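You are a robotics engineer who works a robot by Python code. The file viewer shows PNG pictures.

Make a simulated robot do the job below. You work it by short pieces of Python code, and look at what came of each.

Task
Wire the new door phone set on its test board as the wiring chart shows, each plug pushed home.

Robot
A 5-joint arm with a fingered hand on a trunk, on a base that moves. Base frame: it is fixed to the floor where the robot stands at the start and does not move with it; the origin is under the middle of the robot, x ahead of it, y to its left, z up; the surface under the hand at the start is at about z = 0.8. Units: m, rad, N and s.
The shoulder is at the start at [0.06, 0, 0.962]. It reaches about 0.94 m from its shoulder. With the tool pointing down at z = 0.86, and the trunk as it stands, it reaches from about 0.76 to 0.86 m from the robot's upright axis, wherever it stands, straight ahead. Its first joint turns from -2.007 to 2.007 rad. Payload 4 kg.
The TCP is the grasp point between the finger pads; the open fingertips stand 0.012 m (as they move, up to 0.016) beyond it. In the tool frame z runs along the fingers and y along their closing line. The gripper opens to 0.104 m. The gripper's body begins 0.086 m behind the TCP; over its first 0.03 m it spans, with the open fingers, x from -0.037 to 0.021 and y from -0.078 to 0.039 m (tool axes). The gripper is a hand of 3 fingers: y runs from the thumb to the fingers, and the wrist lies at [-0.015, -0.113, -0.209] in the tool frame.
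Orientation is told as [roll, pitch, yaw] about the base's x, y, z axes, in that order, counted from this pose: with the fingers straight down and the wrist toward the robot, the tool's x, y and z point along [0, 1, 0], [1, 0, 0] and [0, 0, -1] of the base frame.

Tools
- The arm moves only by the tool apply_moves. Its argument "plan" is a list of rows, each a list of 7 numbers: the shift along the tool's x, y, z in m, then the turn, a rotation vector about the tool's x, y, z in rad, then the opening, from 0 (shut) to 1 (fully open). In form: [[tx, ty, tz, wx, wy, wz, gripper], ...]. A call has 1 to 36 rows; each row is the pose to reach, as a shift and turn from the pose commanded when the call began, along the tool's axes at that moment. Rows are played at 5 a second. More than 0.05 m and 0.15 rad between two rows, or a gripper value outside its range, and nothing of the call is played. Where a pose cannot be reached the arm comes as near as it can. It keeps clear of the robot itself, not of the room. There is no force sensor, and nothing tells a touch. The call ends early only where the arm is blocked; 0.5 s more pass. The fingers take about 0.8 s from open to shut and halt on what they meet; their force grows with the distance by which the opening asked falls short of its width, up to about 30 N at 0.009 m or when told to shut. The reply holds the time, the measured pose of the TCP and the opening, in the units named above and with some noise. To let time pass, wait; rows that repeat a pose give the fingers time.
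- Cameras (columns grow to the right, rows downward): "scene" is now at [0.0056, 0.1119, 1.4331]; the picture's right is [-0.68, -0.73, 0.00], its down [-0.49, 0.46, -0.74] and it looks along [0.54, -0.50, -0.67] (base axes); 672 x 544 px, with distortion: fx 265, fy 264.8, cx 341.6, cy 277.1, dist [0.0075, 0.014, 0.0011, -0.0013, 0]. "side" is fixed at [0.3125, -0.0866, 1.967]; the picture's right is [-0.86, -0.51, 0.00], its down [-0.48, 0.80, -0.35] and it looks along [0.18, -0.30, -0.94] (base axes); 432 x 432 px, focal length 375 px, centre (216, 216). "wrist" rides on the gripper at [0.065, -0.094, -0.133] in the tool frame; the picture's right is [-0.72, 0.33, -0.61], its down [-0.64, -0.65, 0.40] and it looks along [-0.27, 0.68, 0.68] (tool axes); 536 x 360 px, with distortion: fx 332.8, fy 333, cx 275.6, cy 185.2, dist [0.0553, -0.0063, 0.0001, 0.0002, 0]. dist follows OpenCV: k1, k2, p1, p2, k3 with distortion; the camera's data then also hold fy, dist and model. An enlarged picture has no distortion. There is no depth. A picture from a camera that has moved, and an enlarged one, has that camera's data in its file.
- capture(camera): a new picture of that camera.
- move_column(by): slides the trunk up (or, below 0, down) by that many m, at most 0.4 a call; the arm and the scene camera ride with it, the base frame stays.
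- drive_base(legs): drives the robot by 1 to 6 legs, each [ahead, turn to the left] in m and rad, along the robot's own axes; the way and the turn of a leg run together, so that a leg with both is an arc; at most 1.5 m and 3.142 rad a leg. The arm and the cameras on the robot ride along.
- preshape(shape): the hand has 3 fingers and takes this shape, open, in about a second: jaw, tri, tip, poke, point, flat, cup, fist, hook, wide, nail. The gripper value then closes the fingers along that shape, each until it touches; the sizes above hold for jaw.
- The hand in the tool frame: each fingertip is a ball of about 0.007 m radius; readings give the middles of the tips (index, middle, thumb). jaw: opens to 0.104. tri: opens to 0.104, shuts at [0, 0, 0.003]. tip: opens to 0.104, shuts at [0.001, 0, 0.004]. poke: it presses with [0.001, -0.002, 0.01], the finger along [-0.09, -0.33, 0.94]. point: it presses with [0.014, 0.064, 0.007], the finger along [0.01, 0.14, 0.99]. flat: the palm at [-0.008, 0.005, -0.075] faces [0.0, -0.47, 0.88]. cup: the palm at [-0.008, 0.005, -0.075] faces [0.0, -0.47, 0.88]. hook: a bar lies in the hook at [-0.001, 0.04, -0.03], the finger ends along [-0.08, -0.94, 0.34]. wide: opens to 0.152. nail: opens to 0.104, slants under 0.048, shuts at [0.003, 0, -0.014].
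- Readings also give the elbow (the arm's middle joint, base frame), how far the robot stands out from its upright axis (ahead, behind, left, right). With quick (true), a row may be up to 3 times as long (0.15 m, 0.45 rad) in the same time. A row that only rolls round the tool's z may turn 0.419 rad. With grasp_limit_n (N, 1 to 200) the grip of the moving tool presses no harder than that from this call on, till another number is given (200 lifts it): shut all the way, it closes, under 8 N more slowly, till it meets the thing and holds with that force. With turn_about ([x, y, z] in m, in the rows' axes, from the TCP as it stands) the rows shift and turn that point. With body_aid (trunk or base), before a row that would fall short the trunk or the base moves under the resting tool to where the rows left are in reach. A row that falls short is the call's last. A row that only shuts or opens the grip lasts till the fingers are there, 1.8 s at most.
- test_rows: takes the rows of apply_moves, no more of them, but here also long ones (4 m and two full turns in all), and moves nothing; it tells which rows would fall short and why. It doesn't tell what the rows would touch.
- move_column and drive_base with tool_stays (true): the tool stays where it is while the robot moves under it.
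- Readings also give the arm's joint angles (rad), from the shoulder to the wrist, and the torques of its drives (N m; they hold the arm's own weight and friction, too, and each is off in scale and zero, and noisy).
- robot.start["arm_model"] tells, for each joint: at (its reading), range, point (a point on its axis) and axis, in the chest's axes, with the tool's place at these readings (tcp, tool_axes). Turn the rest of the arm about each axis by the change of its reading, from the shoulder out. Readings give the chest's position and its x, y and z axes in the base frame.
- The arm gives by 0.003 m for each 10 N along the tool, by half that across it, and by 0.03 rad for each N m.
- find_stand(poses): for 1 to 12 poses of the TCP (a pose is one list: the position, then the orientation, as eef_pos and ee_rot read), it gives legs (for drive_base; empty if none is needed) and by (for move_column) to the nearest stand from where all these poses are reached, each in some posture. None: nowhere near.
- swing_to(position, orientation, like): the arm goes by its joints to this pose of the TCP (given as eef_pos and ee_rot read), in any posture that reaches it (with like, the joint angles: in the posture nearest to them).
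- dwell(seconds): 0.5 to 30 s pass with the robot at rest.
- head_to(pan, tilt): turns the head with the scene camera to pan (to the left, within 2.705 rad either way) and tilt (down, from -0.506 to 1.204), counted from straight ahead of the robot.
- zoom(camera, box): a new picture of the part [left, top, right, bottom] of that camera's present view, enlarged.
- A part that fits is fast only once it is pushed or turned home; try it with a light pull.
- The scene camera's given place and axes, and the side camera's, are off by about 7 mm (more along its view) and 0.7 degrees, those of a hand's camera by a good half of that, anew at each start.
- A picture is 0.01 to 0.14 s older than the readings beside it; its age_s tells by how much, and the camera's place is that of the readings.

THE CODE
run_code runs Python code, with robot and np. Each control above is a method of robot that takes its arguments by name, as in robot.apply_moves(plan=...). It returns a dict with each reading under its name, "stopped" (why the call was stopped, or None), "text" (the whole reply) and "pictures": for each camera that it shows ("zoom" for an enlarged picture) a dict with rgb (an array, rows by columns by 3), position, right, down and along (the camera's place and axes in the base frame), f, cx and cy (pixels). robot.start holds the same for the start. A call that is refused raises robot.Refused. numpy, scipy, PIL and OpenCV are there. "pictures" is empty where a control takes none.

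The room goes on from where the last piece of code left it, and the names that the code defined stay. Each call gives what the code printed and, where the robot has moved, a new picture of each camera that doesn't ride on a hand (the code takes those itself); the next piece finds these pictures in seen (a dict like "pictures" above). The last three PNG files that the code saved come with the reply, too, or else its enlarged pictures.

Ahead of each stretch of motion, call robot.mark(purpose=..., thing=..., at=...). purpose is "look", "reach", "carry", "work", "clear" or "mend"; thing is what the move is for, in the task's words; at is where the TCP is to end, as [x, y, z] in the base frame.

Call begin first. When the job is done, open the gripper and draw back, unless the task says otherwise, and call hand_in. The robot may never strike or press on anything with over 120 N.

Request:
begin()

```text
The code runs in /workdir/runs/start0.
t: 0.0
eef_pos: [0.5836, -0.3378, 1.0187]
ee_rot: [0.001, 0.0, -0.599]
width: 0.1037
shape: jaw
fingertips: [[0.0062, 0.0583, 0.0033], [-0.0106, 0.0594, 0.0038], [0.0, -0.0587, 0.0016]]
joint angles: [0.597, 0.363, 0.0, 1.419, 0.0, 0.714, 0.003]
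joint torques: [-0.3, -13.91, -0.54, -6.82, 0.0, -0.69, -0.17]
elbow: [0.1879, -0.0905, 1.2683]
trunk travel left (down, up): [-0.475, 0.515]
robot x, y, heading: [0.0019, -0.0004, -0.0]
stands out: [0.647, 0.286, 0.326, 0.397]
chest position: [-0.0009, 0.0003, 0.9622]
chest axes: [[1.0, 0.0, 0.0], [0.0, 1.0, 0.0], [0.0, 0.0, 1.0]]
head pan, tilt: [-0.749, 0.737]
at 0 s; pictures: scene, side
```

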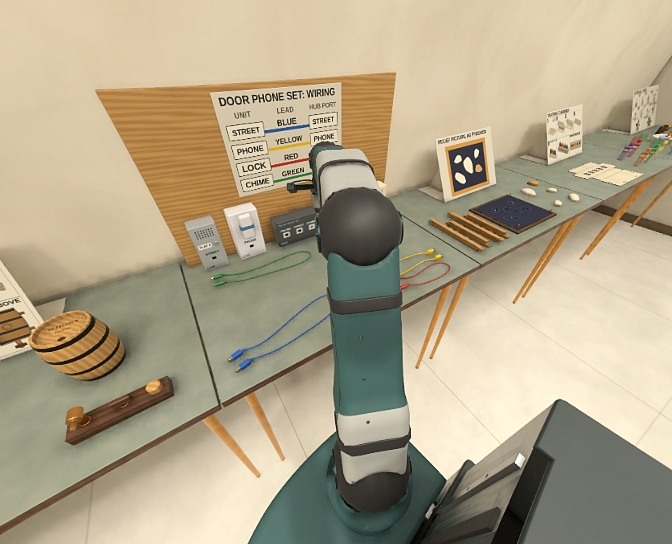

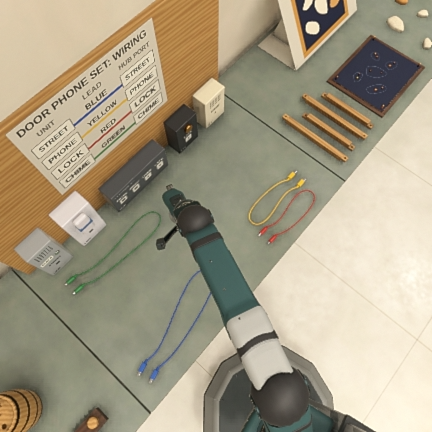

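```python
import json
from PIL import Image
print({k:v for k,v in robot.start.items() if k not in('pictures','text')})
for k,v in robot.start['pictures'].items():
    print(k,{a:b for a,b in v.items() if a!='rgb'})
z1=robot.zoom(camera='side',box=[0,0,240,240])
z2=robot.zoom(camera='scene',box=[170,150,350,310])
w=robot.capture(camera='wrist')
print(w['text'])
print(z1['text'])
Image.fromarray(z1['pictures']['zoom']['rgb']).save('a.png')
Image.fromarray(z2['pictures']['zoom']['rgb']).save('b.png')
Image.fromarray(w['pictures']['wrist']['rgb']).save('c.png')
for r in (z1,z2,w):
  for k,v in r['pictures'].items():
    print(k,v['rgb'].shape,{a:b for a,b in v.items() if a!='rgb'})
```

```text
{'stopped': None, 't': 0.0, 'eef_pos': [0.5836, -0.3378, 1.0187], 'ee_rot': [0.001, 0.0, -0.599], 'width': 0.1037, 'shape': 'jaw', 'fingertips': [[0.0062, 0.0583, 0.0033], [-0.0106, 0.0594, 0.0038], [0.0, -0.0587, 0.0016]], 'joint angles': [0.597, 0.363, 0.0, 1.419, 0.0, 0.714, 0.003], 'joint torques': [-0.3, -13.91, -0.54, -6.82, 0.0, -0.69, -0.17], 'elbow': [0.1879, -0.0905, 1.2683], 'trunk travel left (down, up)': [-0.475, 0.515], 'robot x, y, heading': [0.0019, -0.0004, -0.0], 'stands out': [0.647, 0.286, 0.326, 0.397], 'chest position': [-0.0009, 0.0003, 0.9622], 'chest axes': [[1.0, 0.0, 0.0], [0.0, 1.0, 0.0], [0.0, 0.0, 1.0]], 'head pan, tilt': [-0.749, 0.737], 'arm_model': {'at': [0.59655, 0.36216, 0.0, 1.41878, 0.0, 0.71471, 0.00297], 'range': [[-1.95477, 1.95477], [-0.31416, 2.70526], [0.0, 0.0], [0.03491, 2.56563], [0.0, 0.0], [-2.00713, 2.00713], [-3.00197, 3.00197]], 'point': [[0.06, 0.0, -0.0999], [0.06, 0.0, 0.0001], [0.0898, -0.0203, 0.0953], [0.1884, -0.0872, 0.3042], [0.2866, -0.1539, 0.317], [0.4817, -0.2864, 0.2667], [0.5166, -0.3101, 0.2108]], 'axis': [[0.0, 0.0,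 -1.0], [0.5618, 0.8273, 0.0], [0.0, 0.0, 0.0], [0.5618, 0.8273, 0.0], [0.0, 0.0, 0.0], [0.5618, 0.8273, 0.0], [0.498, -0.3381, -0.7986]], 'slides': [False, False, False, False, False, False, False], 'tcp': [0.5842, -0.3376, 0.0575], 'tool_axes': [[0.5637, 0.826, 0.0018], [0.826, -0.5637, 0.0001], [0.0011, 0.0014, -1.0]]}}
scene {'position': array([0.0056, 0.1119, 1.4331]), 'right': array([-0.6808, -0.7325,  0.    ]), 'down': array([-0.4916,  0.4569, -0.7413]), 'along': array([ 0.543 , -0.5047, -0.6711]), 'f': 265.0, 'cx': 341.6, 'cy': 277.1, 'fy': 264.8, 'dist': array([ 0.0075,  0.014 ,  0.0011, -0.0013,  0.    ]), 'model': 'radial', 'age_s': 0.043}
wrist {'position': array([ 0.5443, -0.2298,  1.1522]), 'right': array([-0.1354, -0.7789,  0.6123]), 'down': array([-0.9   , -0.1618, -0.4049]), 'along': array([ 0.4143, -0.6059, -0.6791]), 'f': 332.8, 'cx': 275.6, 'cy': 185.2, 'fy': 333.0, 'dist': array([ 0.0553, -0.0063,  0.0001,  0.0002,  0.    ]), 'model': 'radial', 'age_s': 0.055}
side {'position': array([ 0.3125, -0.0866,  1.967 ]), 'right': array([-0.8578, -0.5141,  0.    ]), 'down': array([-0.4819,  0.8042, -0.348 ]), 'along': array([ 0.1789, -0.2985, -0.9375]), 'f': 375.2, 'cx': 216.0, 'cy': 216.0, 'age_s': 0.046}
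taken
1.80 times; it has an f, cx and cy of its own
zoom (432, 432, 3) {'position': array([ 0.3125, -0.0866,  1.967 ]), 'right': array([-0.8578, -0.5141,  0.    ]), 'down': array([-0.4819,  0.8042, -0.348 ]), 'along': array([ 0.1789, -0.2985, -0.9375]), 'f': 675.4, 'cx': 388.8, 'cy': 388.8, 'age_s': 0.046}
zoom (544, 672, 3) {'position': array([0.0056, 0.1119, 1.4331]), 'right': array([-0.6808, -0.7325,  0.    ]), 'down': array([-0.4916,  0.4569, -0.7413]), 'along': array([ 0.543 , -0.5047, -0.6711]), 'f': 900.8, 'cx': 610.8, 'cy': 432.0, 'age_s': 0.043}
wrist (360, 536, 3) {'position': array([ 0.5443, -0.2298,  1.1522]), 'right': array([-0.1354, -0.7789,  0.6123]), 'down': array([-0.9   , -0.1618, -0.4049]), 'along': array([ 0.4143, -0.6059, -0.6791]), 'f': 332.8, 'cx': 275.6, 'cy': 185.2, 'fy': 333.0, 'dist': array([ 0.0553, -0.0063,  0.0001,  0.0002,  0.    ]), 'model': 'radial', 'age_s': 0.055}
at 0 s; pictures: a.png, b.png, c.png
```

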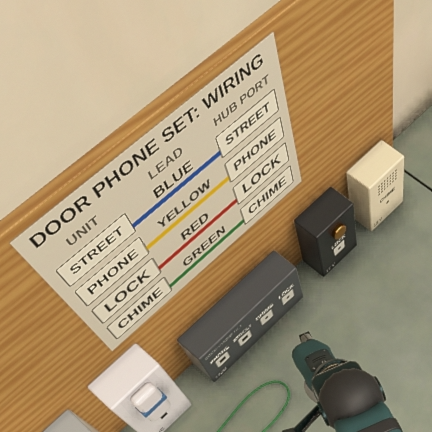

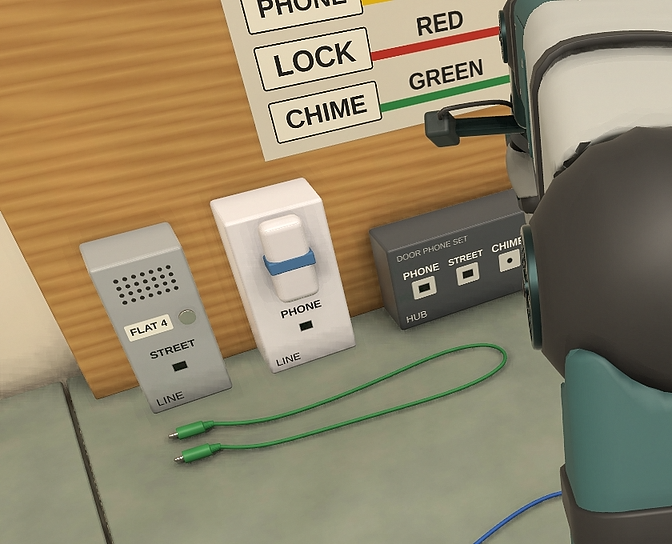

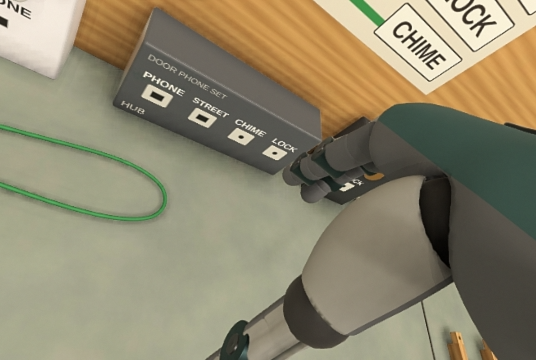

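```python
def Z(cam,box,name=None):
    r=robot.zoom(camera=cam,box=box)
    p=r['pictures']['zoom']
    if name: Image.fromarray(p['rgb']).save(name)
    return p
zb=Z('scene',[215,330,275,380],'a.png')
zg=Z('scene',[190,240,250,290],'b.png')
zy=Z('scene',[395,235,465,295],'c.png')
```

```text
at 0 s; pictures: a.png, b.png, c.png
```

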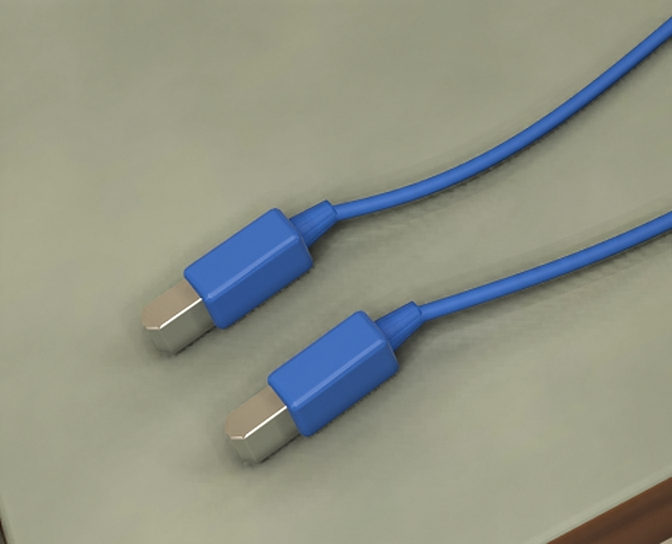

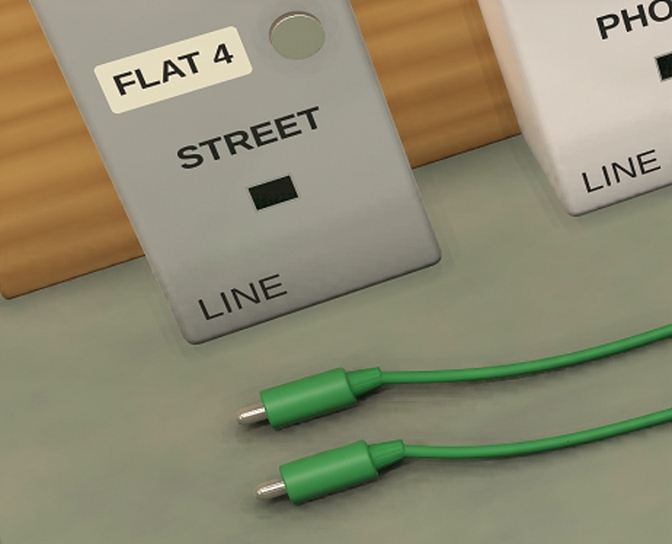

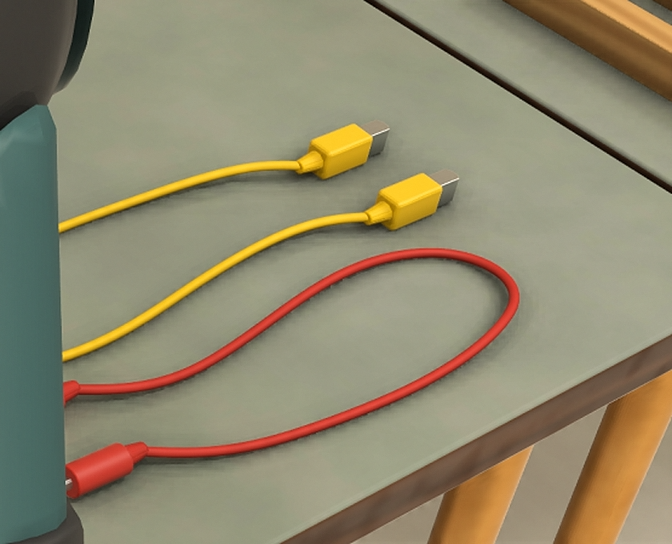

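```python
s1=Z('side',[95,135,175,215],'a.png')
s2=Z('side',[155,70,235,150],'b.png')
s3=Z('side',[240,160,325,245],'c.png')
```

```text
at 0 s; pictures: a.png, b.png, c.png
```

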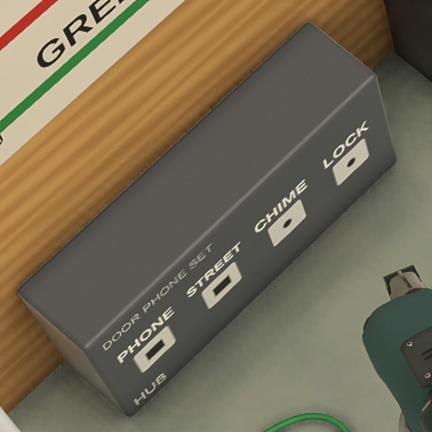

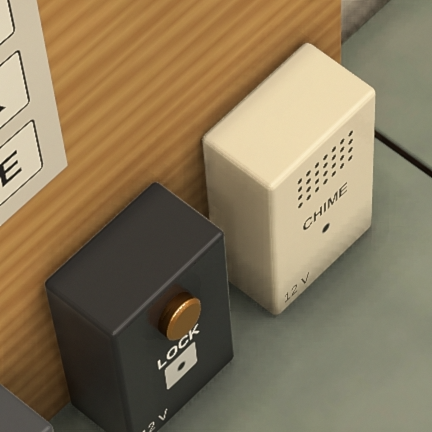

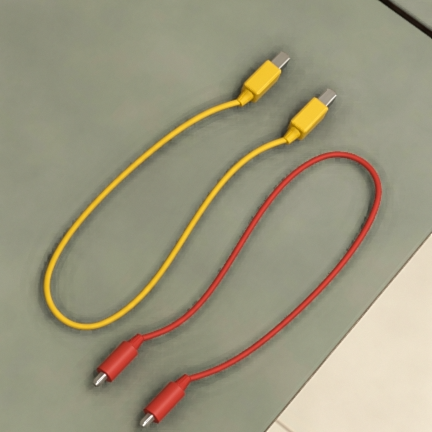

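```python
import cv2
np.set_printoptions(precision=4,suppress=True,linewidth=150)
def ray(p,uv):
    u,v=uv
    if 'dist' in p and p['dist'] is not None:
        K=np.array([[p['f'],0,p['cx']],[0,p.get('fy',p['f']),p['cy']],[0,0,1]])
        x,y=cv2.undistortPoints(np.array([[[u,v]]],float),K,np.array(p['dist']))[0,0]
    else:
        x=(u-p['cx'])/p['f']; y=(v-p['cy'])/p.get('fy',p['f'])
    d=x*np.array(p['right'])+y*np.array(p['down'])+np.array(p['along'])
    return np.array(p['position']),d/np.linalg.norm(d)
def onz(p,uv,z):
    o,d=ray(p,uv); return o+d*(z-o[2])/d[2]
def tri(*obs):
    A=np.zeros((3,3));b=np.zeros(3);R=[]
    for p,uv in obs:
        o,d=ray(p,uv);M=np.eye(3)-np.outer(d,d);A+=M;b+=M@o;R.append((o,M))
    X=np.linalg.solve(A,b)
    return X,[round(float(np.linalg.norm(M@(X-o))),4) for o,M in R]
def proj(p,X):
    X=np.array(X,float)-np.array(p['position'])
    x=X@p['right']/(X@p['along']);y=X@p['down']/(X@p['along'])
    if 'dist' in p and p['dist'] is not None:
        k1,k2,p1,p2,k3=p['dist'];r2=x*x+y*y;k=1+k1*r2+k2*r2**2+k3*r2**3
        x,y=x*k+2*p1*x*y+p2*(r2+2*x*x),y*k+p1*(r2+2*y*y)+2*p2*x*y
    return np.array([p['f']*x+p['cx'],p.get('fy',p['f'])*y+p['cy']])
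sc=z2['pictures']['zoom']; wr=w['pictures']['wrist']
print('hub phone',tri((sc,(424,288)),(s1,(154,349)),(wr,(156,96))))
print('hub street',tri((sc,(468,273)),(s1,(221,285)),(wr,(201,118))))
print('hub chime',tri((sc,(510,260)),(s1,(287,223)),(wr,(240,137))))
print('hub lock',tri((s1,(351,162)),(wr,(274,153))))
print('hub BL',tri((sc,(402,330)),(s1,(130,417)),(wr,(113,105))))
print('yel tip1',tri((zy,(388,128)),(s3,(286,55))))
print('yel tip2',tri((zy,(458,178)),(s3,(333,92))))
S0=robot.start['pictures']['side'];C0=robot.start['pictures']['scene']
for uv in [(150,412),(345,180),(207,343)]: print('edge',onz(S0,uv,0.8))
for uv in [(220,405),(480,266)]: print('edge',onz(C0,uv,0.8))
s4=Z('side',[120,335,180,395],'a.png')
s5=Z('side',[10,185,120,295],'b.png')
s6=Z('side',[275,165,310,200],'c.png')
```

```text
hub phone (array([ 0.8109, -0.3378,  0.8504]), [0.0007, 0.0008, 0.0014])
hub street (array([ 0.7992, -0.3923,  0.8524]), [0.0006, 0.0009, 0.0006])
hub chime (array([ 0.7884, -0.4472,  0.8524]), [0.0007, 0.0011, 0.0007])
hub lock (array([ 0.777 , -0.5005,  0.8551]), [0.0008, 0.0008])
hub BL (array([ 0.819 , -0.3045,  0.8022]), [0.0009, 0.0015, 0.0022])
yel tip1 (array([ 0.3793, -0.7419,  0.8088]), [0.0028, 0.0028])
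yel tip2 (array([ 0.3397, -0.7338,  0.8078]), [0.0028, 0.0028])
edge [0.3939 0.1345 0.8   ]
edge [ 0.2224 -0.7996  0.8   ]
edge [ 0.3527 -0.102   0.8   ]
edge [0.3865 0.1409 0.8   ]
edge [ 0.2119 -0.7847  0.8   ]
at 0 s; pictures: a.png, b.png, c.png
```

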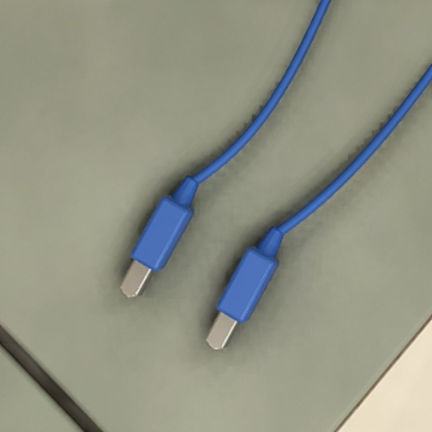

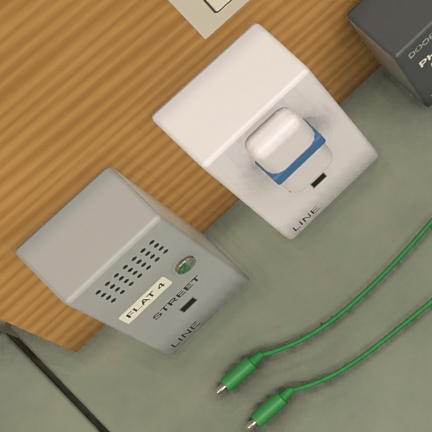

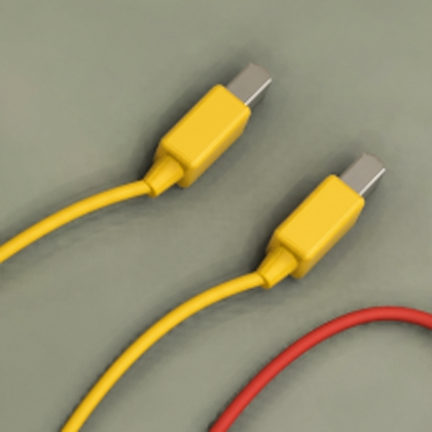

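```python
zb=Z('scene',[220,343,256,373],'a.png')
s4=Z('side',[130,355,165,390],'b.png')
zst=Z('scene',[200,250,224,270],'c.png')
for p in (zb,s4,zst): print(p['f'],p['cx'],p['cy'])
```

```text
4234.8 1982.6 -1014.5
4631.6 1061.5 -1715.7
4234.8 2397.3 545.2
at 0 s; pictures: a.png, b.png, c.png
```

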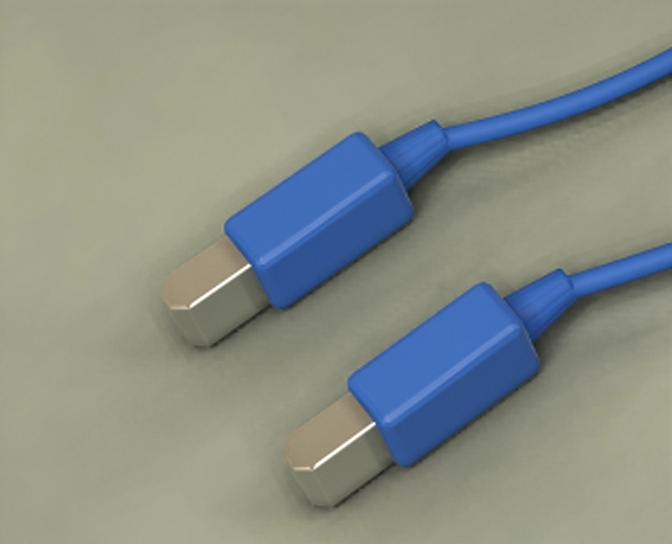

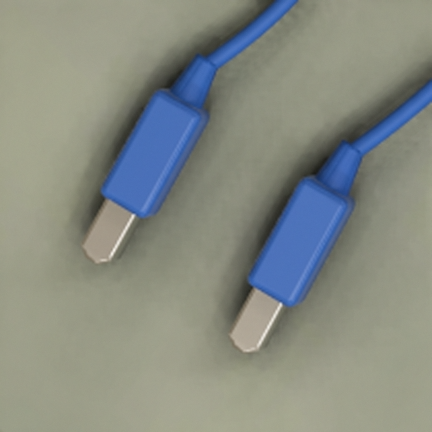

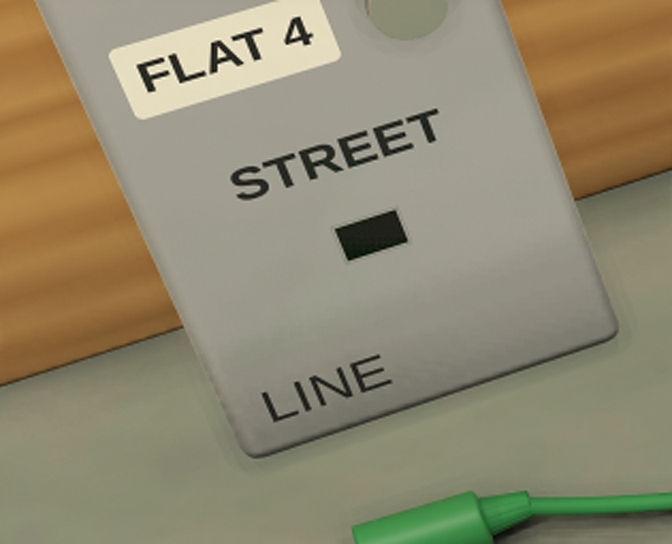

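```python
for zt in (0.815,0.82):
    P=[onz(zb,uv,zt) for uv in [(222,225),(362,128),(398,173),(259,266)]]
    print(np.array(P), np.linalg.norm(P[0]-P[1]),np.linalg.norm(P[1]-P[2]),np.linalg.norm(P[0]-P[3]))
def zofcol(p,uv,xy):
    o,d=ray(p,uv); t=np.dot(np.array(xy[:2])-o[:2],d[:2])/np.dot(d[:2],d[:2]); return o+t*d
E=onz(zb,(278,311),0.8); print(E, zofcol(zb,(259,266),E))
F=onz(zb,(416,217),0.8); print(F, zofcol(zb,(398,173),F))
M=onz(zb,(207,347),0.802); print(M, zofcol(zb,(188,308),M))
print([onz(zb,uv,0.816) for uv in [(224,236),(251,264),(188,308),(170,272)]])
print(tri((zb,(259,266)),(s4,(142,215))),tri((zb,(398,173)),(s4,(200,113))))
# street port
BL=onz(zst,(250,461),0.8);BR=onz(zst,(621,333),0.8);print(BL,BR,np.linalg.norm(BL-BR))
def onplane(p,uv,X0,n):
    o,d=ray(p,uv); return o+d*np.dot(X0-o,n)/np.dot(d,n)
t=(BL-BR)/np.linalg.norm(BL-BR); n=np.array([t[1],-t[0],0]);print(n,np.degrees(np.arctan2(n[1],n[0])))
Q=np.array([onplane(zst,uv,BL,n) for uv in [(335,229),(396,209),(408,240),(348,261)]]);print(Q,np.linalg.norm(Q[0]-Q[1]),np.linalg.norm(Q[1]-Q[2]))
s2=Z('side',[155,70,235,150])
print('lock', onz(s2,(233,357),0.8), 'chime',onz(s2,(277,317),0.8),onz(s2,(372,228),0.8))
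s5=Z('side',[10,185,120,295])
print('street',onz(s5,(168,355),0.8),onz(s5,(248,279),0.8),'phone',onz(s5,(293,240),0.8),onz(s5,(378,158),0.8))
print('hub',onz(s1,(130,417),0.8),onz(s1,(397,160),0.8))
print('board',onz(s5,(78,350),0.8),onz(s5,(238,203),0.8),onz(s1,(396,55),0.8))
print('green',onz(s5,(238,375),0.808),onz(s5,(268,409),0.808))
print('red',onz(s3,(118,359),0.808),onz(s3,(164,400),0.808))
print('yel',onz(s3,(262,80),0.81),onz(s3,(308,118),0.81))
print('blue',onz(s4,(155,152),0.81),onz(s4,(300,242),0.81))
```

```text
[[0.4804 0.0657 0.815 ]
 [0.4817 0.0402 0.815 ]
 [0.4696 0.0398 0.815 ]
 [0.4692 0.0647 0.815 ]] 0.025541992058886805 0.012013890179818909 0.011243061228196915
[[0.4765 0.066  0.82  ]
 [0.4778 0.0407 0.82  ]
 [0.4659 0.0404 0.82  ]
 [0.4654 0.065  0.82  ]] 0.025335375070867992 0.011916706146654221 0.011152112666247369
[0.4705 0.065  0.8   ] [0.4704 0.0645 0.8133]
[0.4711 0.0399 0.8   ] [0.471  0.0396 0.8132]
[0.4708 0.0767 0.802 ] [0.4708 0.0765 0.8138]
[array([0.4775, 0.0664, 0.816 ]), array([0.4697, 0.0655, 0.816 ]), array([0.4691, 0.0766, 0.816 ]), array([0.4773, 0.0758, 0.816 ])]
(array([0.4713, 0.063 , 0.8113]), [0.0015, 0.0015]) (array([0.4724, 0.0381, 0.8105]), [0.0014, 0.0014])
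[ 0.8718 -0.0254  0.8   ] [ 0.8576 -0.1081  0.8   ] 0.08392551999140531
[ 0.9858 -0.1681  0.    ] -9.679197851389857
[[ 0.8659 -0.06    0.8518]
 [ 0.8636 -0.073   0.8518]
 [ 0.8636 -0.073   0.8431]
 [ 0.8659 -0.06    0.8428]] 0.013229915311381218 0.00876951374186867
lock [ 0.7481 -0.6884  0.8   ] chime [ 0.7392 -0.7301  0.8   ] [ 0.7205 -0.8242  0.8   ]
street [ 0.8718 -0.025   0.8   ] [ 0.8561 -0.1069  0.8   ] phone [ 0.845  -0.1518  0.8   ] [ 0.828  -0.2449  0.8   ]
hub [ 0.8189 -0.3038  0.8   ] [ 0.776  -0.5371  0.8   ]
board [0.9361 0.0089 0.8   ] [ 0.9037 -0.1536  0.8   ] [ 0.8196 -0.6019  0.8   ]
green [ 0.8104 -0.0414  0.808 ] [ 0.7735 -0.0324  0.808 ]
red [ 0.3761 -0.491   0.808 ] [ 0.338  -0.4819  0.808 ]
yel [ 0.3869 -0.7142  0.81  ] [ 0.3477 -0.7048  0.81  ]
blue [0.4762 0.0491 0.81  ] [0.4365 0.0478 0.81  ]
at 0 s; pictures: 017_zoom.png, 018_zoom.png
```

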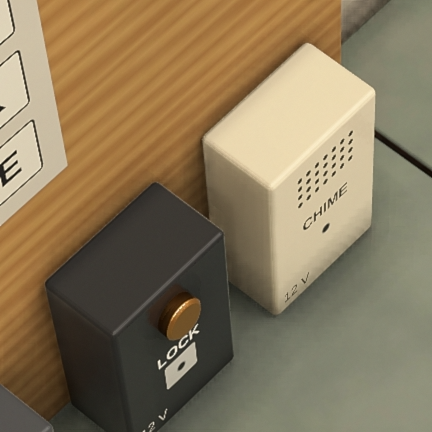

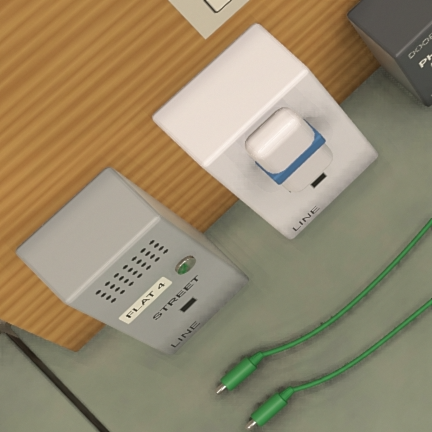

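```python
r1=Z('side',[180,232,380,432],'a.png')
r2=Z('scene',[200,300,672,544],'b.png')
r3=Z('side',[140,170,230,260],'c.png')
zy2=Z('scene',[420,242,450,266])
```

```text
at 0 s; pictures: a.png, b.png, c.png
```

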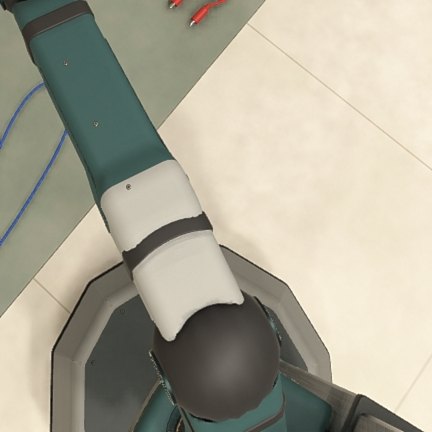

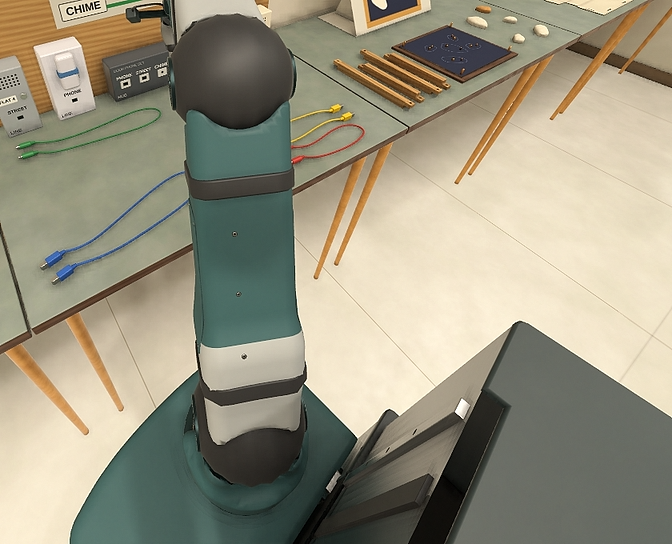

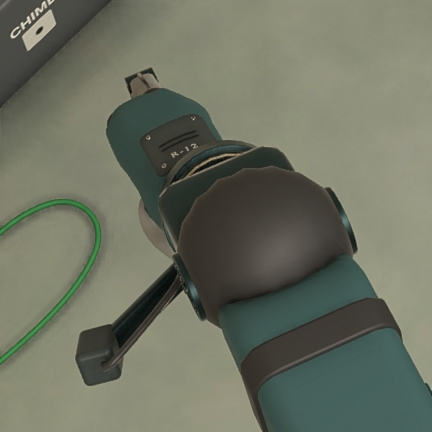

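```python
PH=np.radians(-10.7)
nB=np.array([np.cos(PH),np.sin(PH),0]);tB=np.array([-np.sin(PH),np.cos(PH),0]);uB=np.array([0,0,1.])
def NT(X): X=np.array(X); return np.array([X@nB,X@tB,X[2]])
def W(N,T,z): return N*nB+T*tB+z*uB
for zz in (0.8,0.86):
  print('plate',zz,[onz(C0,uv,zz)[:2] for uv in [(335,432),(280,485),(250,535),(410,445),(445,475)]])
  print('plate side',[onz(r1,uv,zz)[:2] for uv in [(157,388),(135,430),(285,380),(330,405)]])
print('legs',[NT(onz(C0,uv,0)) for uv in [(259,476),(284,460),(418,368),(432,358),(515,303)]])
print('leg tops',[NT(onz(C0,uv,0.7)) for uv in [(210,418),(252,397),(444,290),(462,280)]])
for zz in (0.2,0.3,0.4):
  print('base',zz,[onz(r1,uv,zz)[:2] for uv in [(50,430),(52,350),(88,283),(225,246),(290,285),(330,353)]])
print('col',[onz(C0,uv,1.25)[:2] for uv in [(559,400),(672,470)]])
Image.fromarray(zy2['rgb']).save('a.png')
```

```text
plate 0.8 [array([ 0.1629, -0.0152]), array([0.1673, 0.1203]), array([0.1461, 0.1925]), array([ 0.0384, -0.1138]), array([-0.0373, -0.1224])]
plate side [array([ 0.1496, -0.013 ]), array([0.1505, 0.0429]), array([ 0.0124, -0.106 ]), array([-0.0495, -0.1097])]
plate 0.86 [array([ 0.148 , -0.0031]), array([0.152 , 0.1195]), array([0.1328, 0.1849]), array([ 0.0353, -0.0924]), array([-0.0332, -0.1002])]
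plate side [array([ 0.158 , -0.0168]), array([0.1588, 0.0363]), array([ 0.0278, -0.105 ]), array([-0.0309, -0.1085])]
legs [array([0.4194, 0.2631, 0.    ]), array([0.4148, 0.1487, 0.    ]), array([ 0.4176, -0.689 ,  0.    ]), array([ 0.4203, -0.8068,  0.    ]), array([ 0.4182, -1.6485,  0.    ])]
leg tops [array([0.3924, 0.2551, 0.7   ]), array([0.3866, 0.1475, 0.7   ]), array([ 0.393 , -0.6197,  0.7   ]), array([ 0.394 , -0.7263,  0.7   ])]
base 0.2 [array([0.207 , 0.1933]), array([0.2765, 0.0728]), array([ 0.2784, -0.0699]), array([ 0.0725, -0.2761]), array([-0.075 , -0.2773]), array([-0.1973, -0.2049])]
base 0.3 [array([0.2129, 0.1775]), array([0.2785, 0.0638]), array([ 0.2803, -0.0708]), array([ 0.086 , -0.2654]), array([-0.0531, -0.2665]), array([-0.1684, -0.1982])]
base 0.4 [array([0.2189, 0.1616]), array([0.2806, 0.0548]), array([ 0.2822, -0.0718]), array([ 0.0996, -0.2546]), array([-0.0312, -0.2557]), array([-0.1396, -0.1915])]
col [array([-0.0365, -0.0494]), array([-0.0869, -0.0519])]
at 0 s; pictures: a.png
```

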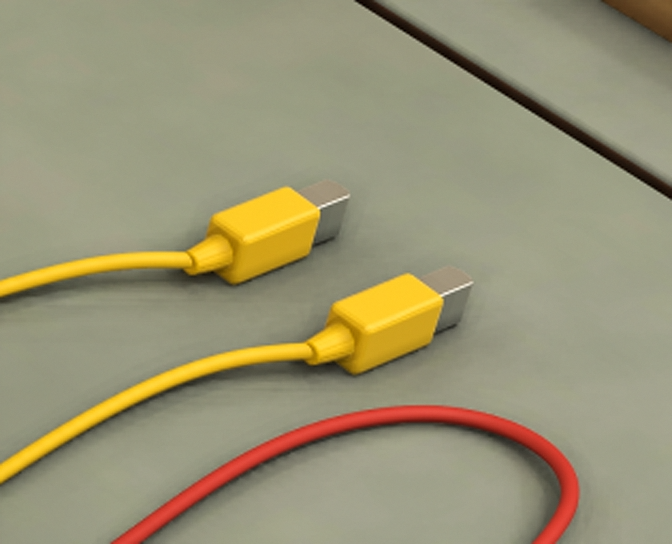

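```python
robot.mark(purpose='reach',thing='first plug',at=[0.4762,0.0491,0.81])
r=robot.preshape(shape='tip'); print(r['text'])
w=robot.capture(camera='wrist');Image.fromarray(w['pictures']['wrist']['rgb']).resize((1072,720)).save('a.png')
```

```text
t: 0.9
eef_pos: [0.5836, -0.3378, 1.0187]
ee_rot: [0.001, 0.0, -0.599]
width: 0.103
shape: tip
fingertips: [[0.0008, 0.0581, 0.0026], [-0.0092, -0.0038, -0.0423], [0.0, -0.0587, 0.0016]]
joint angles: [0.597, 0.361, 0.0, 1.419, 0.0, 0.714, 0.003]
joint torques: [-0.3, -13.61, -0.44, -6.52, 0.0, -0.59, -0.22]
elbow: [0.1879, -0.0905, 1.2683]
trunk travel left (down, up): [-0.475, 0.515]
robot x, y, heading: [0.0019, -0.0004, -0.0]
stands out: [0.643, 0.286, 0.326, 0.381]
chest position: [-0.0009, 0.0003, 0.9622]
chest axes: [[1.0, 0.0, 0.0], [0.0, 1.0, 0.0], [0.0, 0.0, 1.0]]
head pan, tilt: [-0.749, 0.737]
at 1 s; pictures: scene, side, a.png
```

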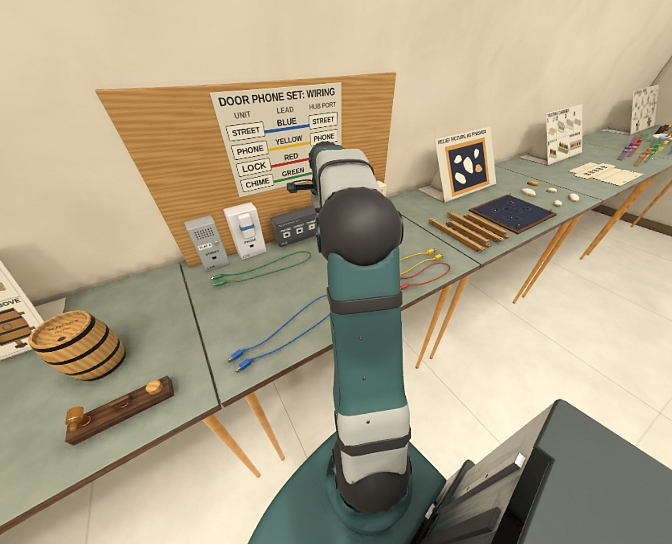

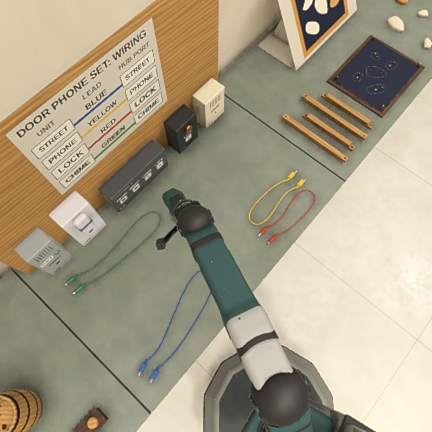

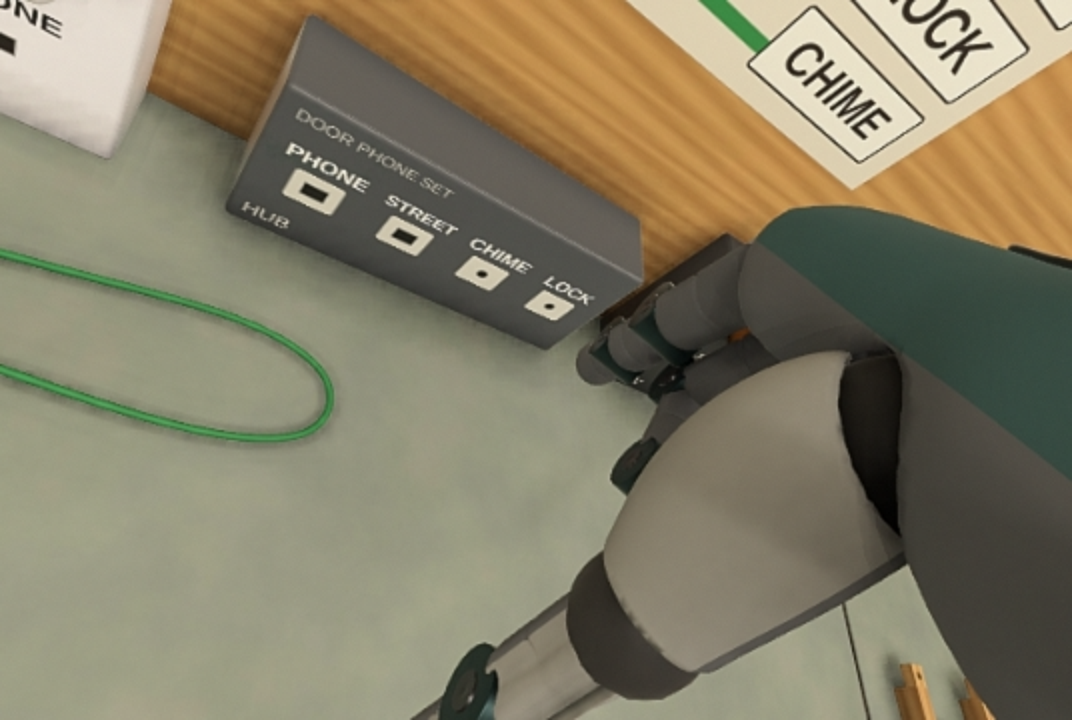

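```python
from scipy.spatial.transform import Rotation as Rot
from scipy.optimize import least_squares
AM=robot.start['arm_model']
R0=np.array([[0,1,0],[1,0,0],[0,0,-1.]]).T
JI=[0,1,3,5,6]
AT=np.array(AM['at'])[JI];PT=np.array(AM['point'])[JI];AX=np.array(AM['axis'])[JI];AX/=np.linalg.norm(AX,axis=1)[:,None];RG=np.array(AM['range'])[JI]
def mk(R,p):
    T=np.eye(4);T[:3,:3]=R;T[:3,3]=p;return T
def ortho(R):
    U,_,V=np.linalg.svd(R);return U@V
T0m=mk(ortho(np.array(AM['tool_axes']).T),AM['tcp'])
def fkc(q,full=False):
    T=np.eye(4);Ts=[]
    for i in range(5):
        R=Rot.from_rotvec(AX[i]*(q[i]-AT[i])).as_matrix()
        T=T@mk(R,PT[i]-R@PT[i]);Ts.append(T)
    if full: return T@T0m,[ (Ts[i]@np.r_[PT[i],1])[:3] for i in range(5)]
    return T@T0m
def pose(r): return mk(Rot.from_euler('xyz',r['ee_rot']).as_matrix()@R0,r['eef_pos'])
def chest(r): return mk(ortho(np.array(r['chest axes']).T),r['chest position'])
def qof(r): return np.array(r['joint angles'])[JI]
def eul(T): return Rot.from_matrix(T[:3,:3]@R0.T).as_euler('xyz')
def chest_at(N,T,h,z=0.9622):
    return mk(Rot.from_euler('z',np.radians(h)+PH).as_matrix(),W(N,T,z))
print(chest(r)@fkc(qof(r))-pose(r))
zg=Z('scene',[206,268,232,290],'a.png')
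sg=Z('side',[58,268,90,300],'b.png')
zp=Z('scene',[215,195,275,262],'c.png')
```

```text
[[ 0.0003 -0.0002  0.0019 -0.0004]
 [-0.0002 -0.0003 -0.0003  0.0002]
 [ 0.0008  0.0018  0.      0.0017]
 [ 0.      0.      0.      0.    ]]
at 1 s; pictures: a.png, b.png, c.png
```

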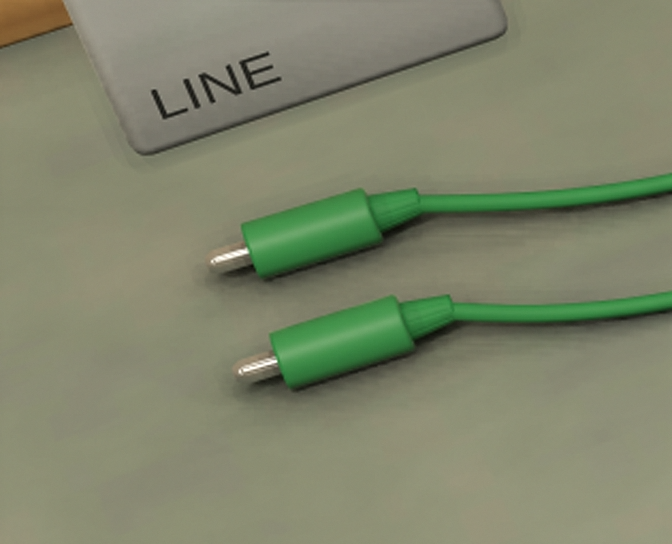

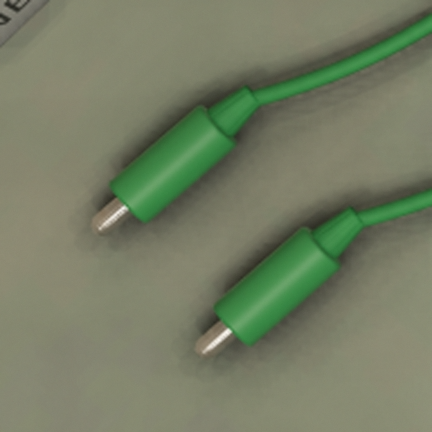

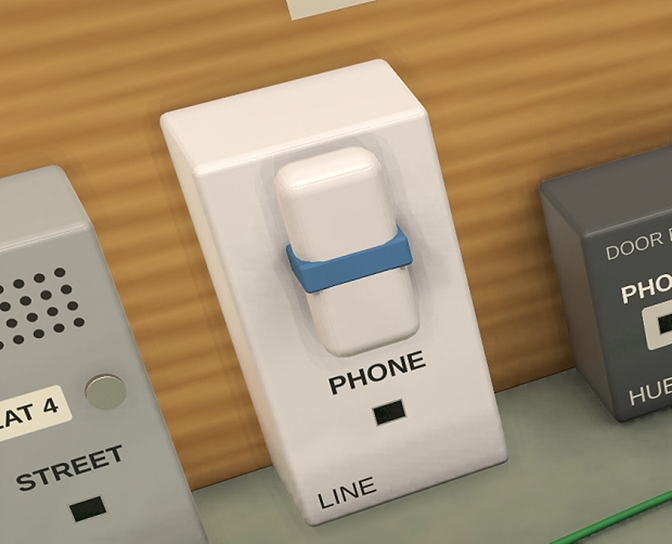

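```python
for nm,a,b in [('g1 tip',(209,263),(93,229)),('g1 front',(252,251),(126,203)),('g1 back',(373,211),(219,126)),('g1 rel',(420,203),(254,97)),('g2 tip',(235,373),(197,351)),('g2 front',(281,361),(231,324)),('g2 back',(404,321),(324,247)),('g2 rel',(453,308),(358,218))]:
    X,e=tri((zg,a),(sg,b));print(nm,NT(X),e,NT(onz(zg,a,0.8065)),NT(onz(sg,b,0.8065)))
print('dia',np.hypot(*(np.array((113,182))-(146,222)))/sg['f']*1.27)
FN=0.861
def onface(p,uv,N=FN): return NT(onplane(p,uv,N*nB,nB))
print('phone port',onface(zp,(389,412)),onface(s5,(319,180)))
print('street port',onface(zp,(87,509)),onface(s5,(189,304)))
print('hub',[onface(s1,uv) for uv in [(154,349),(221,285),(287,223),(351,162)]])
print('hub sc',[onface(sc,uv) for uv in [(424,288),(468,273),(510,260)]])
print('hub wr',[onface(wr,uv) for uv in [(156,96),(201,118),(240,137),(274,153)]])
print('lock',onface(s2,(181,366)),'chime',onface(s2,(326,228)))
print('handset',NT(tri((zp,(303,272)),(s5,(277,172)))[0]), 'tops',onface(zp,(196,175)),onface(zp,(96,228)),onface(s1,(88,345)),onface(s2,(222,232)),onface(s2,(273,188)))
def graspR(phi,theta,sgn):
    # phi: plug azimuth rel. to normal (deg); sgn=+1: plug tip on tool +x side
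    p=np.cos(np.radians(phi))*nB+np.sin(np.radians(phi))*tB; s=np.cross(uB,p)
    th=np.radians(theta); z=np.sin(th)*p-np.cos(th)*uB; y=-sgn*s
    return np.c_[np.cross(y,z),y,z]
aT=T0m[:3,:3].T@AX[4]; wT=np.linalg.inv(T0m)@np.r_[PT[3],1]; print(aT,wT)
def rayinfo(R,P,Ns):
    w=P+R@wT[:3]; a=NT(R@aT); az=np.arctan2(a[1],a[0]); w=NT(w)
    d=(w[0]-Ns)/np.cos(az); return np.degrees(az).round(1), 'shoulder T',round(w[1]-d*np.sin(az),3),'dist',round(d,3),'wz',round(w[2],3)
def insR(theta,sgn,rho):
    R=graspR(0,theta,sgn); return Rot.from_rotvec(nB*np.radians(rho)*sgn).as_matrix()@R
for th in (40,45,50,55):
    print(th,'g2',rayinfo(graspR(90,th,1),W(.766,.112,.81),0.19),'g1',rayinfo(graspR(90,th,1),W(.804,.11,.81),0.19))
    print(th,'bA',rayinfo(graspR(102,th,1),W(.459,.137,.81),0.19),'street',rayinfo(insR(th,1,90),W(.848,.095,.848),0.19),'hubst',rayinfo(insR(th,1,90),W(.848,-.237,.85),0.15))
```

```text
g1 tip [0.8072 0.131  0.8068] [0.0002, 0.0002] [0.8076 0.1312 0.8065] [0.8072 0.1308 0.8065]
g1 front [0.806  0.1221 0.8069] [0.0002, 0.0002] [0.8066 0.1223 0.8065] [0.8061 0.1219 0.8065]
g1 back [0.8029 0.0962 0.8087] [0.0004, 0.0004] [0.806  0.0965 0.8065] [0.8038 0.096  0.8065]
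g1 rel [0.8029 0.0866 0.8066] [0.0004, 0.0004] [0.8031 0.087  0.8065] [0.8028 0.0862 0.8065]
g2 tip [0.7685 0.1338 0.8063] [0.0005, 0.0005] [0.7685 0.1343 0.8065] [0.7683 0.1332 0.8065]
g2 front [0.7675 0.1247 0.806 ] [0.0005, 0.0005] [0.7671 0.1252 0.8065] [0.7672 0.1241 0.8065]
g2 back [0.7644 0.0991 0.8074] [0.0007, 0.0007] [0.7658 0.0997 0.8065] [0.7646 0.0984 0.8065]
g2 rel [0.7638 0.0893 0.8068] [0.0004, 0.0004] [0.7643 0.0897 0.8065] [0.7638 0.0889 0.8065]
dia 0.013000231391945595
phone port [ 0.861  -0.0403  0.8488] [ 0.861  -0.0406  0.8427]
street port [0.861  0.0956 0.8483] [0.861  0.0947 0.8416]
hub [array([ 0.861 , -0.1813,  0.8462]), array([ 0.861 , -0.2373,  0.8468]), array([ 0.861 , -0.2935,  0.8463]), array([ 0.861 , -0.3494,  0.8468])]
hub sc [array([ 0.861 , -0.1818,  0.8487]), array([ 0.861 , -0.2388,  0.8501]), array([ 0.861 , -0.2952,  0.8497])]
hub wr [array([ 0.861 , -0.1824,  0.8505]), array([ 0.861 , -0.2386,  0.8499]), array([ 0.861 , -0.2956,  0.8492]), array([ 0.861 , -0.3522,  0.8495])]
lock [ 0.861  -0.4895  0.8481] chime [ 0.861  -0.6288  0.849 ]
handset [ 0.8425 -0.0207  0.9406] tops [0.861  0.0091 0.9868] [0.861  0.0525 0.9756] [ 0.861  -0.1496  0.9082] [ 0.861  -0.535   0.9421] [ 0.861  -0.5805  0.939 ]
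[0.     0.6018 0.7986] [-0.0151 -0.1135 -0.2092  1.    ]
40 g2 (np.float64(40.5), 'shoulder T', np.float64(-0.429), 'dist', np.float64(0.608), 'wz', np.float64(0.961)) g1 (np.float64(40.5), 'shoulder T', np.float64(-0.463), 'dist', np.float64(0.658), 'wz', np.float64(0.961))
40 bA (np.float64(52.5), 'shoulder T', np.float64(-0.275), 'dist', np.float64(0.309), 'wz', np.float64(0.961)) street (np.float64(50.0), 'shoulder T', np.float64(-0.666), 'dist', np.float64(0.796), 'wz', np.float64(0.962)) hubst (np.float64(50.0), 'shoulder T', np.float64(-1.045), 'dist', np.float64(0.859), 'wz', np.float64(0.964))
45 g2 (np.float64(43.2), 'shoulder T', np.float64(-0.481), 'dist', np.float64(0.634), 'wz', np.float64(0.947)) g1 (np.float64(43.2), 'shoulder T', np.float64(-0.518), 'dist', np.float64(0.686), 'wz', np.float64(0.947))
45 bA (np.float64(55.2), 'shoulder T', np.float64(-0.316), 'dist', np.float64(0.334), 'wz', np.float64(0.947)) street (np.float64(45.0), 'shoulder T', np.float64(-0.542), 'dist', np.float64(0.706), 'wz', np.float64(0.962)) hubst (np.float64(45.0), 'shoulder T', np.float64(-0.914), 'dist', np.float64(0.763), 'wz', np.float64(0.964))
50 g2 (np.float64(45.5), 'shoulder T', np.float64(-0.528), 'dist', np.float64(0.66), 'wz', np.float64(0.933)) g1 (np.float64(45.5), 'shoulder T', np.float64(-0.569), 'dist', np.float64(0.714), 'wz', np.float64(0.933))
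50 bA (np.float64(57.5), 'shoulder T', np.float64(-0.356), 'dist', np.float64(0.36), 'wz', np.float64(0.933)) street (np.float64(40.0), 'shoulder T', np.float64(-0.437), 'dist', np.float64(0.637), 'wz', np.float64(0.962)) hubst (np.float64(40.0), 'shoulder T', np.float64(-0.803), 'dist', np.float64(0.689), 'wz', np.float64(0.964))
55 g2 (np.float64(47.4), 'shoulder T', np.float64(-0.571), 'dist', np.float64(0.683), 'wz', np.float64(0.918)) g1 (np.float64(47.4), 'shoulder T', np.float64(-0.614), 'dist', np.float64(0.739), 'wz', np.float64(0.918))
55 bA (np.float64(59.4), 'shoulder T', np.float64(-0.393), 'dist', np.float64(0.384), 'wz', np.float64(0.918)) street (np.float64(35.0), 'shoulder T', np.float64(-0.347), 'dist', np.float64(0.583), 'wz', np.float64(0.962)) hubst (np.float64(35.0), 'shoulder T', np.float64(-0.707), 'dist', np.float64(0.632), 'wz', np.float64(0.964))
at 1 s; pictures: none, as the robot has not moved
```

```python
def basepose(r):
    x,y,h=r['robot x, y, heading']; p=NT([x,y,0]); return np.array([p[0],p[1],h-PH])
def simlegs(b,legs,n=1):
    b=np.array(b,float);out=[]
    for d,t in legs:
        for k in range(n):
            dd,tt=d/n,t/n
            L=dd*np.sinc(tt/2/np.pi); b=b+[L*np.cos(b[2]+tt/2),L*np.sin(b[2]+tt/2),tt]; out.append(b.copy())
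    return np.array(out)
LEGS=[(0.405,0.15),(0.405,0.26),(0.405,-0.68),(0.405,-0.80)]
def legclear(path): return min(np.hypot(path[:,0]-a,path[:,1]-b).min() for a,b in LEGS)-0.29-0.012
b0=basepose(r);goal=np.array([0.152,-0.458,np.radians(75)])
def mkl(x): return [[-0.05,x[0]],[x[1],0],[-0.12,x[2]]]
s=least_squares(lambda x:simlegs(b0,mkl(x))[-1]-goal,[1.8,-0.3,-0.7])
legs=mkl(s.x);print(legs,simlegs(b0,legs),legclear(simlegs(b0,legs,10)))
robot.mark(purpose='reach',thing='green lead plug',at=list(W(0.766,0.112,0.81)))
r=robot.drive_base(legs=[[float(a),float(b)] for a,b in legs]);print(r['text']);print(basepose(r))
```

```text
[[-0.05, np.float64(1.8609394604925154)], [np.float64(-0.34061743618970813), 0], [-0.12, np.float64(-0.7386927514601613)]] [[-0.0169 -0.0388  2.0477]
 [ 0.1394 -0.3414  2.0477]
 [ 0.152  -0.458   1.309 ]] 0.034590255348549384
t: 9.6
eef_pos: [0.6206, -0.1009, 1.0209]
ee_rot: [0.0, -0.001, 0.513]
width: 0.1037
shape: tip
fingertips: [[0.0013, 0.0578, 0.0012], [-0.0086, -0.0045, -0.0477], [-0.0005, -0.061, 0.0018]]
joint angles: [0.597, 0.363, 0.0, 1.417, 0.0, 0.716, 0.003]
joint torques: [0.09, -13.84, 0.07, -6.62, 0.08, -0.68, -0.2]
elbow: [0.2194, -0.3457, 1.2633]
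trunk travel left (down, up): [-0.475, 0.515]
robot x, y, heading: [0.06, -0.4764, 1.113]
stands out: [0.644, 0.286, 0.326, 0.381]
chest position: [0.0585, -0.4771, 0.9618]
chest axes: [[0.443, 0.8965, -0.0001], [-0.8965, 0.443, 0.0], [0.0, 0.0001, 1.0]]
head pan, tilt: [-0.749, 0.737]
[ 0.1474 -0.457   1.2998]
at 10 s; pictures: scene, side
```

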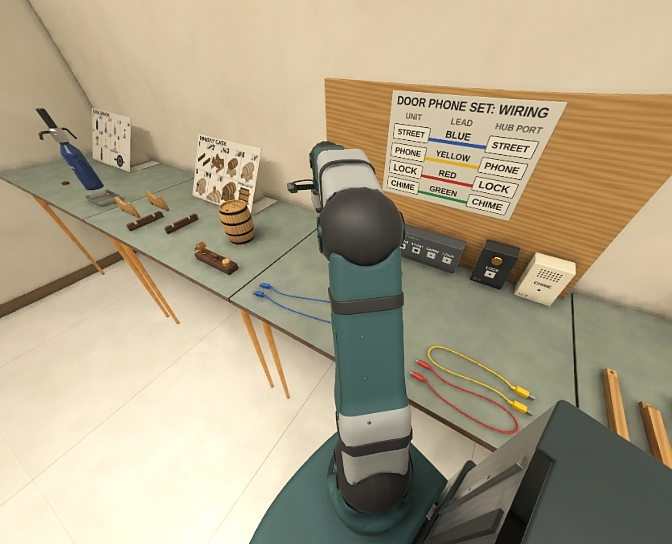

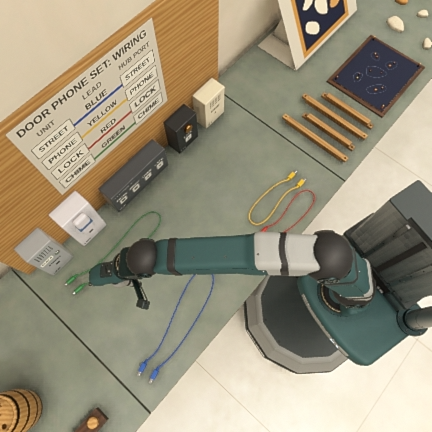

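```python
OBS=[]  # saved views
def snap(cam='wrist',name=None,scale=2):
    rr=robot.capture(camera=cam);p=rr['pictures'][cam]
    if name: Image.fromarray(p['rgb']).resize((p['rgb'].shape[1]*scale,p['rgb'].shape[0]*scale),Image.BICUBIC).save(name)
    return p
w1=snap(); r_w1=r
def FK(q,C=None): return (CH if C is None else C)@fkc(q)
def ik(P,off,vt,vw,q0,C=None,R=None,wR=0.3):
    # put tool point off at P, tool vector vt along vw (or whole orientation R, least squares)
    def f(q):
        T=FK(q,C);e=T[:3,:3]@off+T[:3,3]-P
        if R is not None: return np.r_[e*10,wR*Rot.from_matrix(T[:3,:3]@R.T).as_rotvec()]
        return np.r_[e*10,wR*(T[:3,:3]@vt-vw)]
    s=least_squares(f,np.clip(q0,RG[:,0]+1e-3,RG[:,1]-1e-3),bounds=(RG[:,0],RG[:,1]),xtol=1e-12,ftol=1e-12)
    return s.x,s.fun
def rowsfor(q0,qs,gs):
    Ti=np.linalg.inv(fkc(q0));rows=[]
    for q,g in zip(qs,gs):
        D=Ti@fkc(q);rows.append([float(x) for x in np.r_[D[:3,3],Rot.from_matrix(D[:3,:3]).as_rotvec(),g]])
    return rows
def jpath(q0,q1,dp=0.035,dr=0.12,nmin=1,ease=True):
    for n in range(nmin,200):
        s=np.arange(n+1)/n
        if ease and n>3: s=0.5*s+0.5*(3*s**2-2*s**3)
        qs=[q0+(q1-q0)*a for a in s];Ts=[fkc(q) for q in qs]
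        if all(np.linalg.norm(A[:3,3]-B[:3,3])<=dp and Rot.from_matrix(A[:3,:3].T@B[:3,:3]).magnitude()<=dr for A,B in zip(Ts,Ts[1:])): return qs[1:]
def upd(rr):
    global r,CH,Q
    r=rr;CH=chest(r);Q=qof(r)
def play(qs,gs,show=True,**kw):
    global G
    if np.isscalar(gs): gs=[gs]*len(qs)
    rr=robot.apply_moves(plan=rowsfor(Q,qs,gs),**kw);upd(rr);G=gs[-1]
    if show: print(short(rr),'\n q err',(Q-qs[-1]).round(4))
    return rr
def short(rr):
    return f"t {rr['t']} stopped {rr['stopped']} NT {NT(rr['eef_pos'])} w {rr['width']} tips {rr['fingertips']} q {qof(rr)} tq {np.array(rr['joint torques'])[JI]} chest z {rr['chest position'][2]}"
upd(r);G=1.0
OFF=np.array([0.0005,0,0.0035])
def dirv(phi): return np.cos(np.radians(phi))*nB+np.sin(np.radians(phi))*tB
def ikpick(P,phi,sgn,q0,C=None):
    s=np.cross(uB,dirv(phi)); q,e=ik(P,OFF,np.array([0,1.,0]),-sgn*s,q0,C)
    T=FK(q,C); th=np.degrees(np.arctan2(T[:3,2]@dirv(phi),-T[2,2]))
    return q,th,np.abs(e).max()
qg,th,e=ikpick(W(0.766,0.112,0.808),84,1,np.array([0.6,1.1,0.8,0.2,-0.9]));print(qg,th,e)
qp,th,e=ikpick(W(0.766,0.112,0.85),84,1,qg);print(qp,th,e)
qs=jpath(Q,qp);print(len(qs),[NT(FK(q)[:3,3]) for q in qs[::2]])
print(robot.test_rows(plan=rowsfor(Q,qs,[0.25]*len(qs)))['text'])
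```

```text
[ 0.6459  0.929   1.3051 -0.0687  1.036 ] 45.44785361756928 1.935118731921648e-12
[0.6459 0.8597 1.3031 0.0026 1.036 ] 45.44739642967897 6.605826996519681e-13
12 [array([0.637 , 0.0213, 1.0108]), array([0.6611, 0.0419, 0.9854]), array([0.6903, 0.0649, 0.9529]), array([0.7192, 0.0851, 0.918 ]), array([0.7435, 0.0994, 0.8857]), array([0.7604, 0.1072, 0.8606])]
every row is in reach
fingertips at the last pose, as now bent (base frame): [[0.829, -0.048, 0.852], [0.757, -0.071, 0.879], [0.715, -0.015, 0.851]]
at 10 s; pictures: scene, side
```

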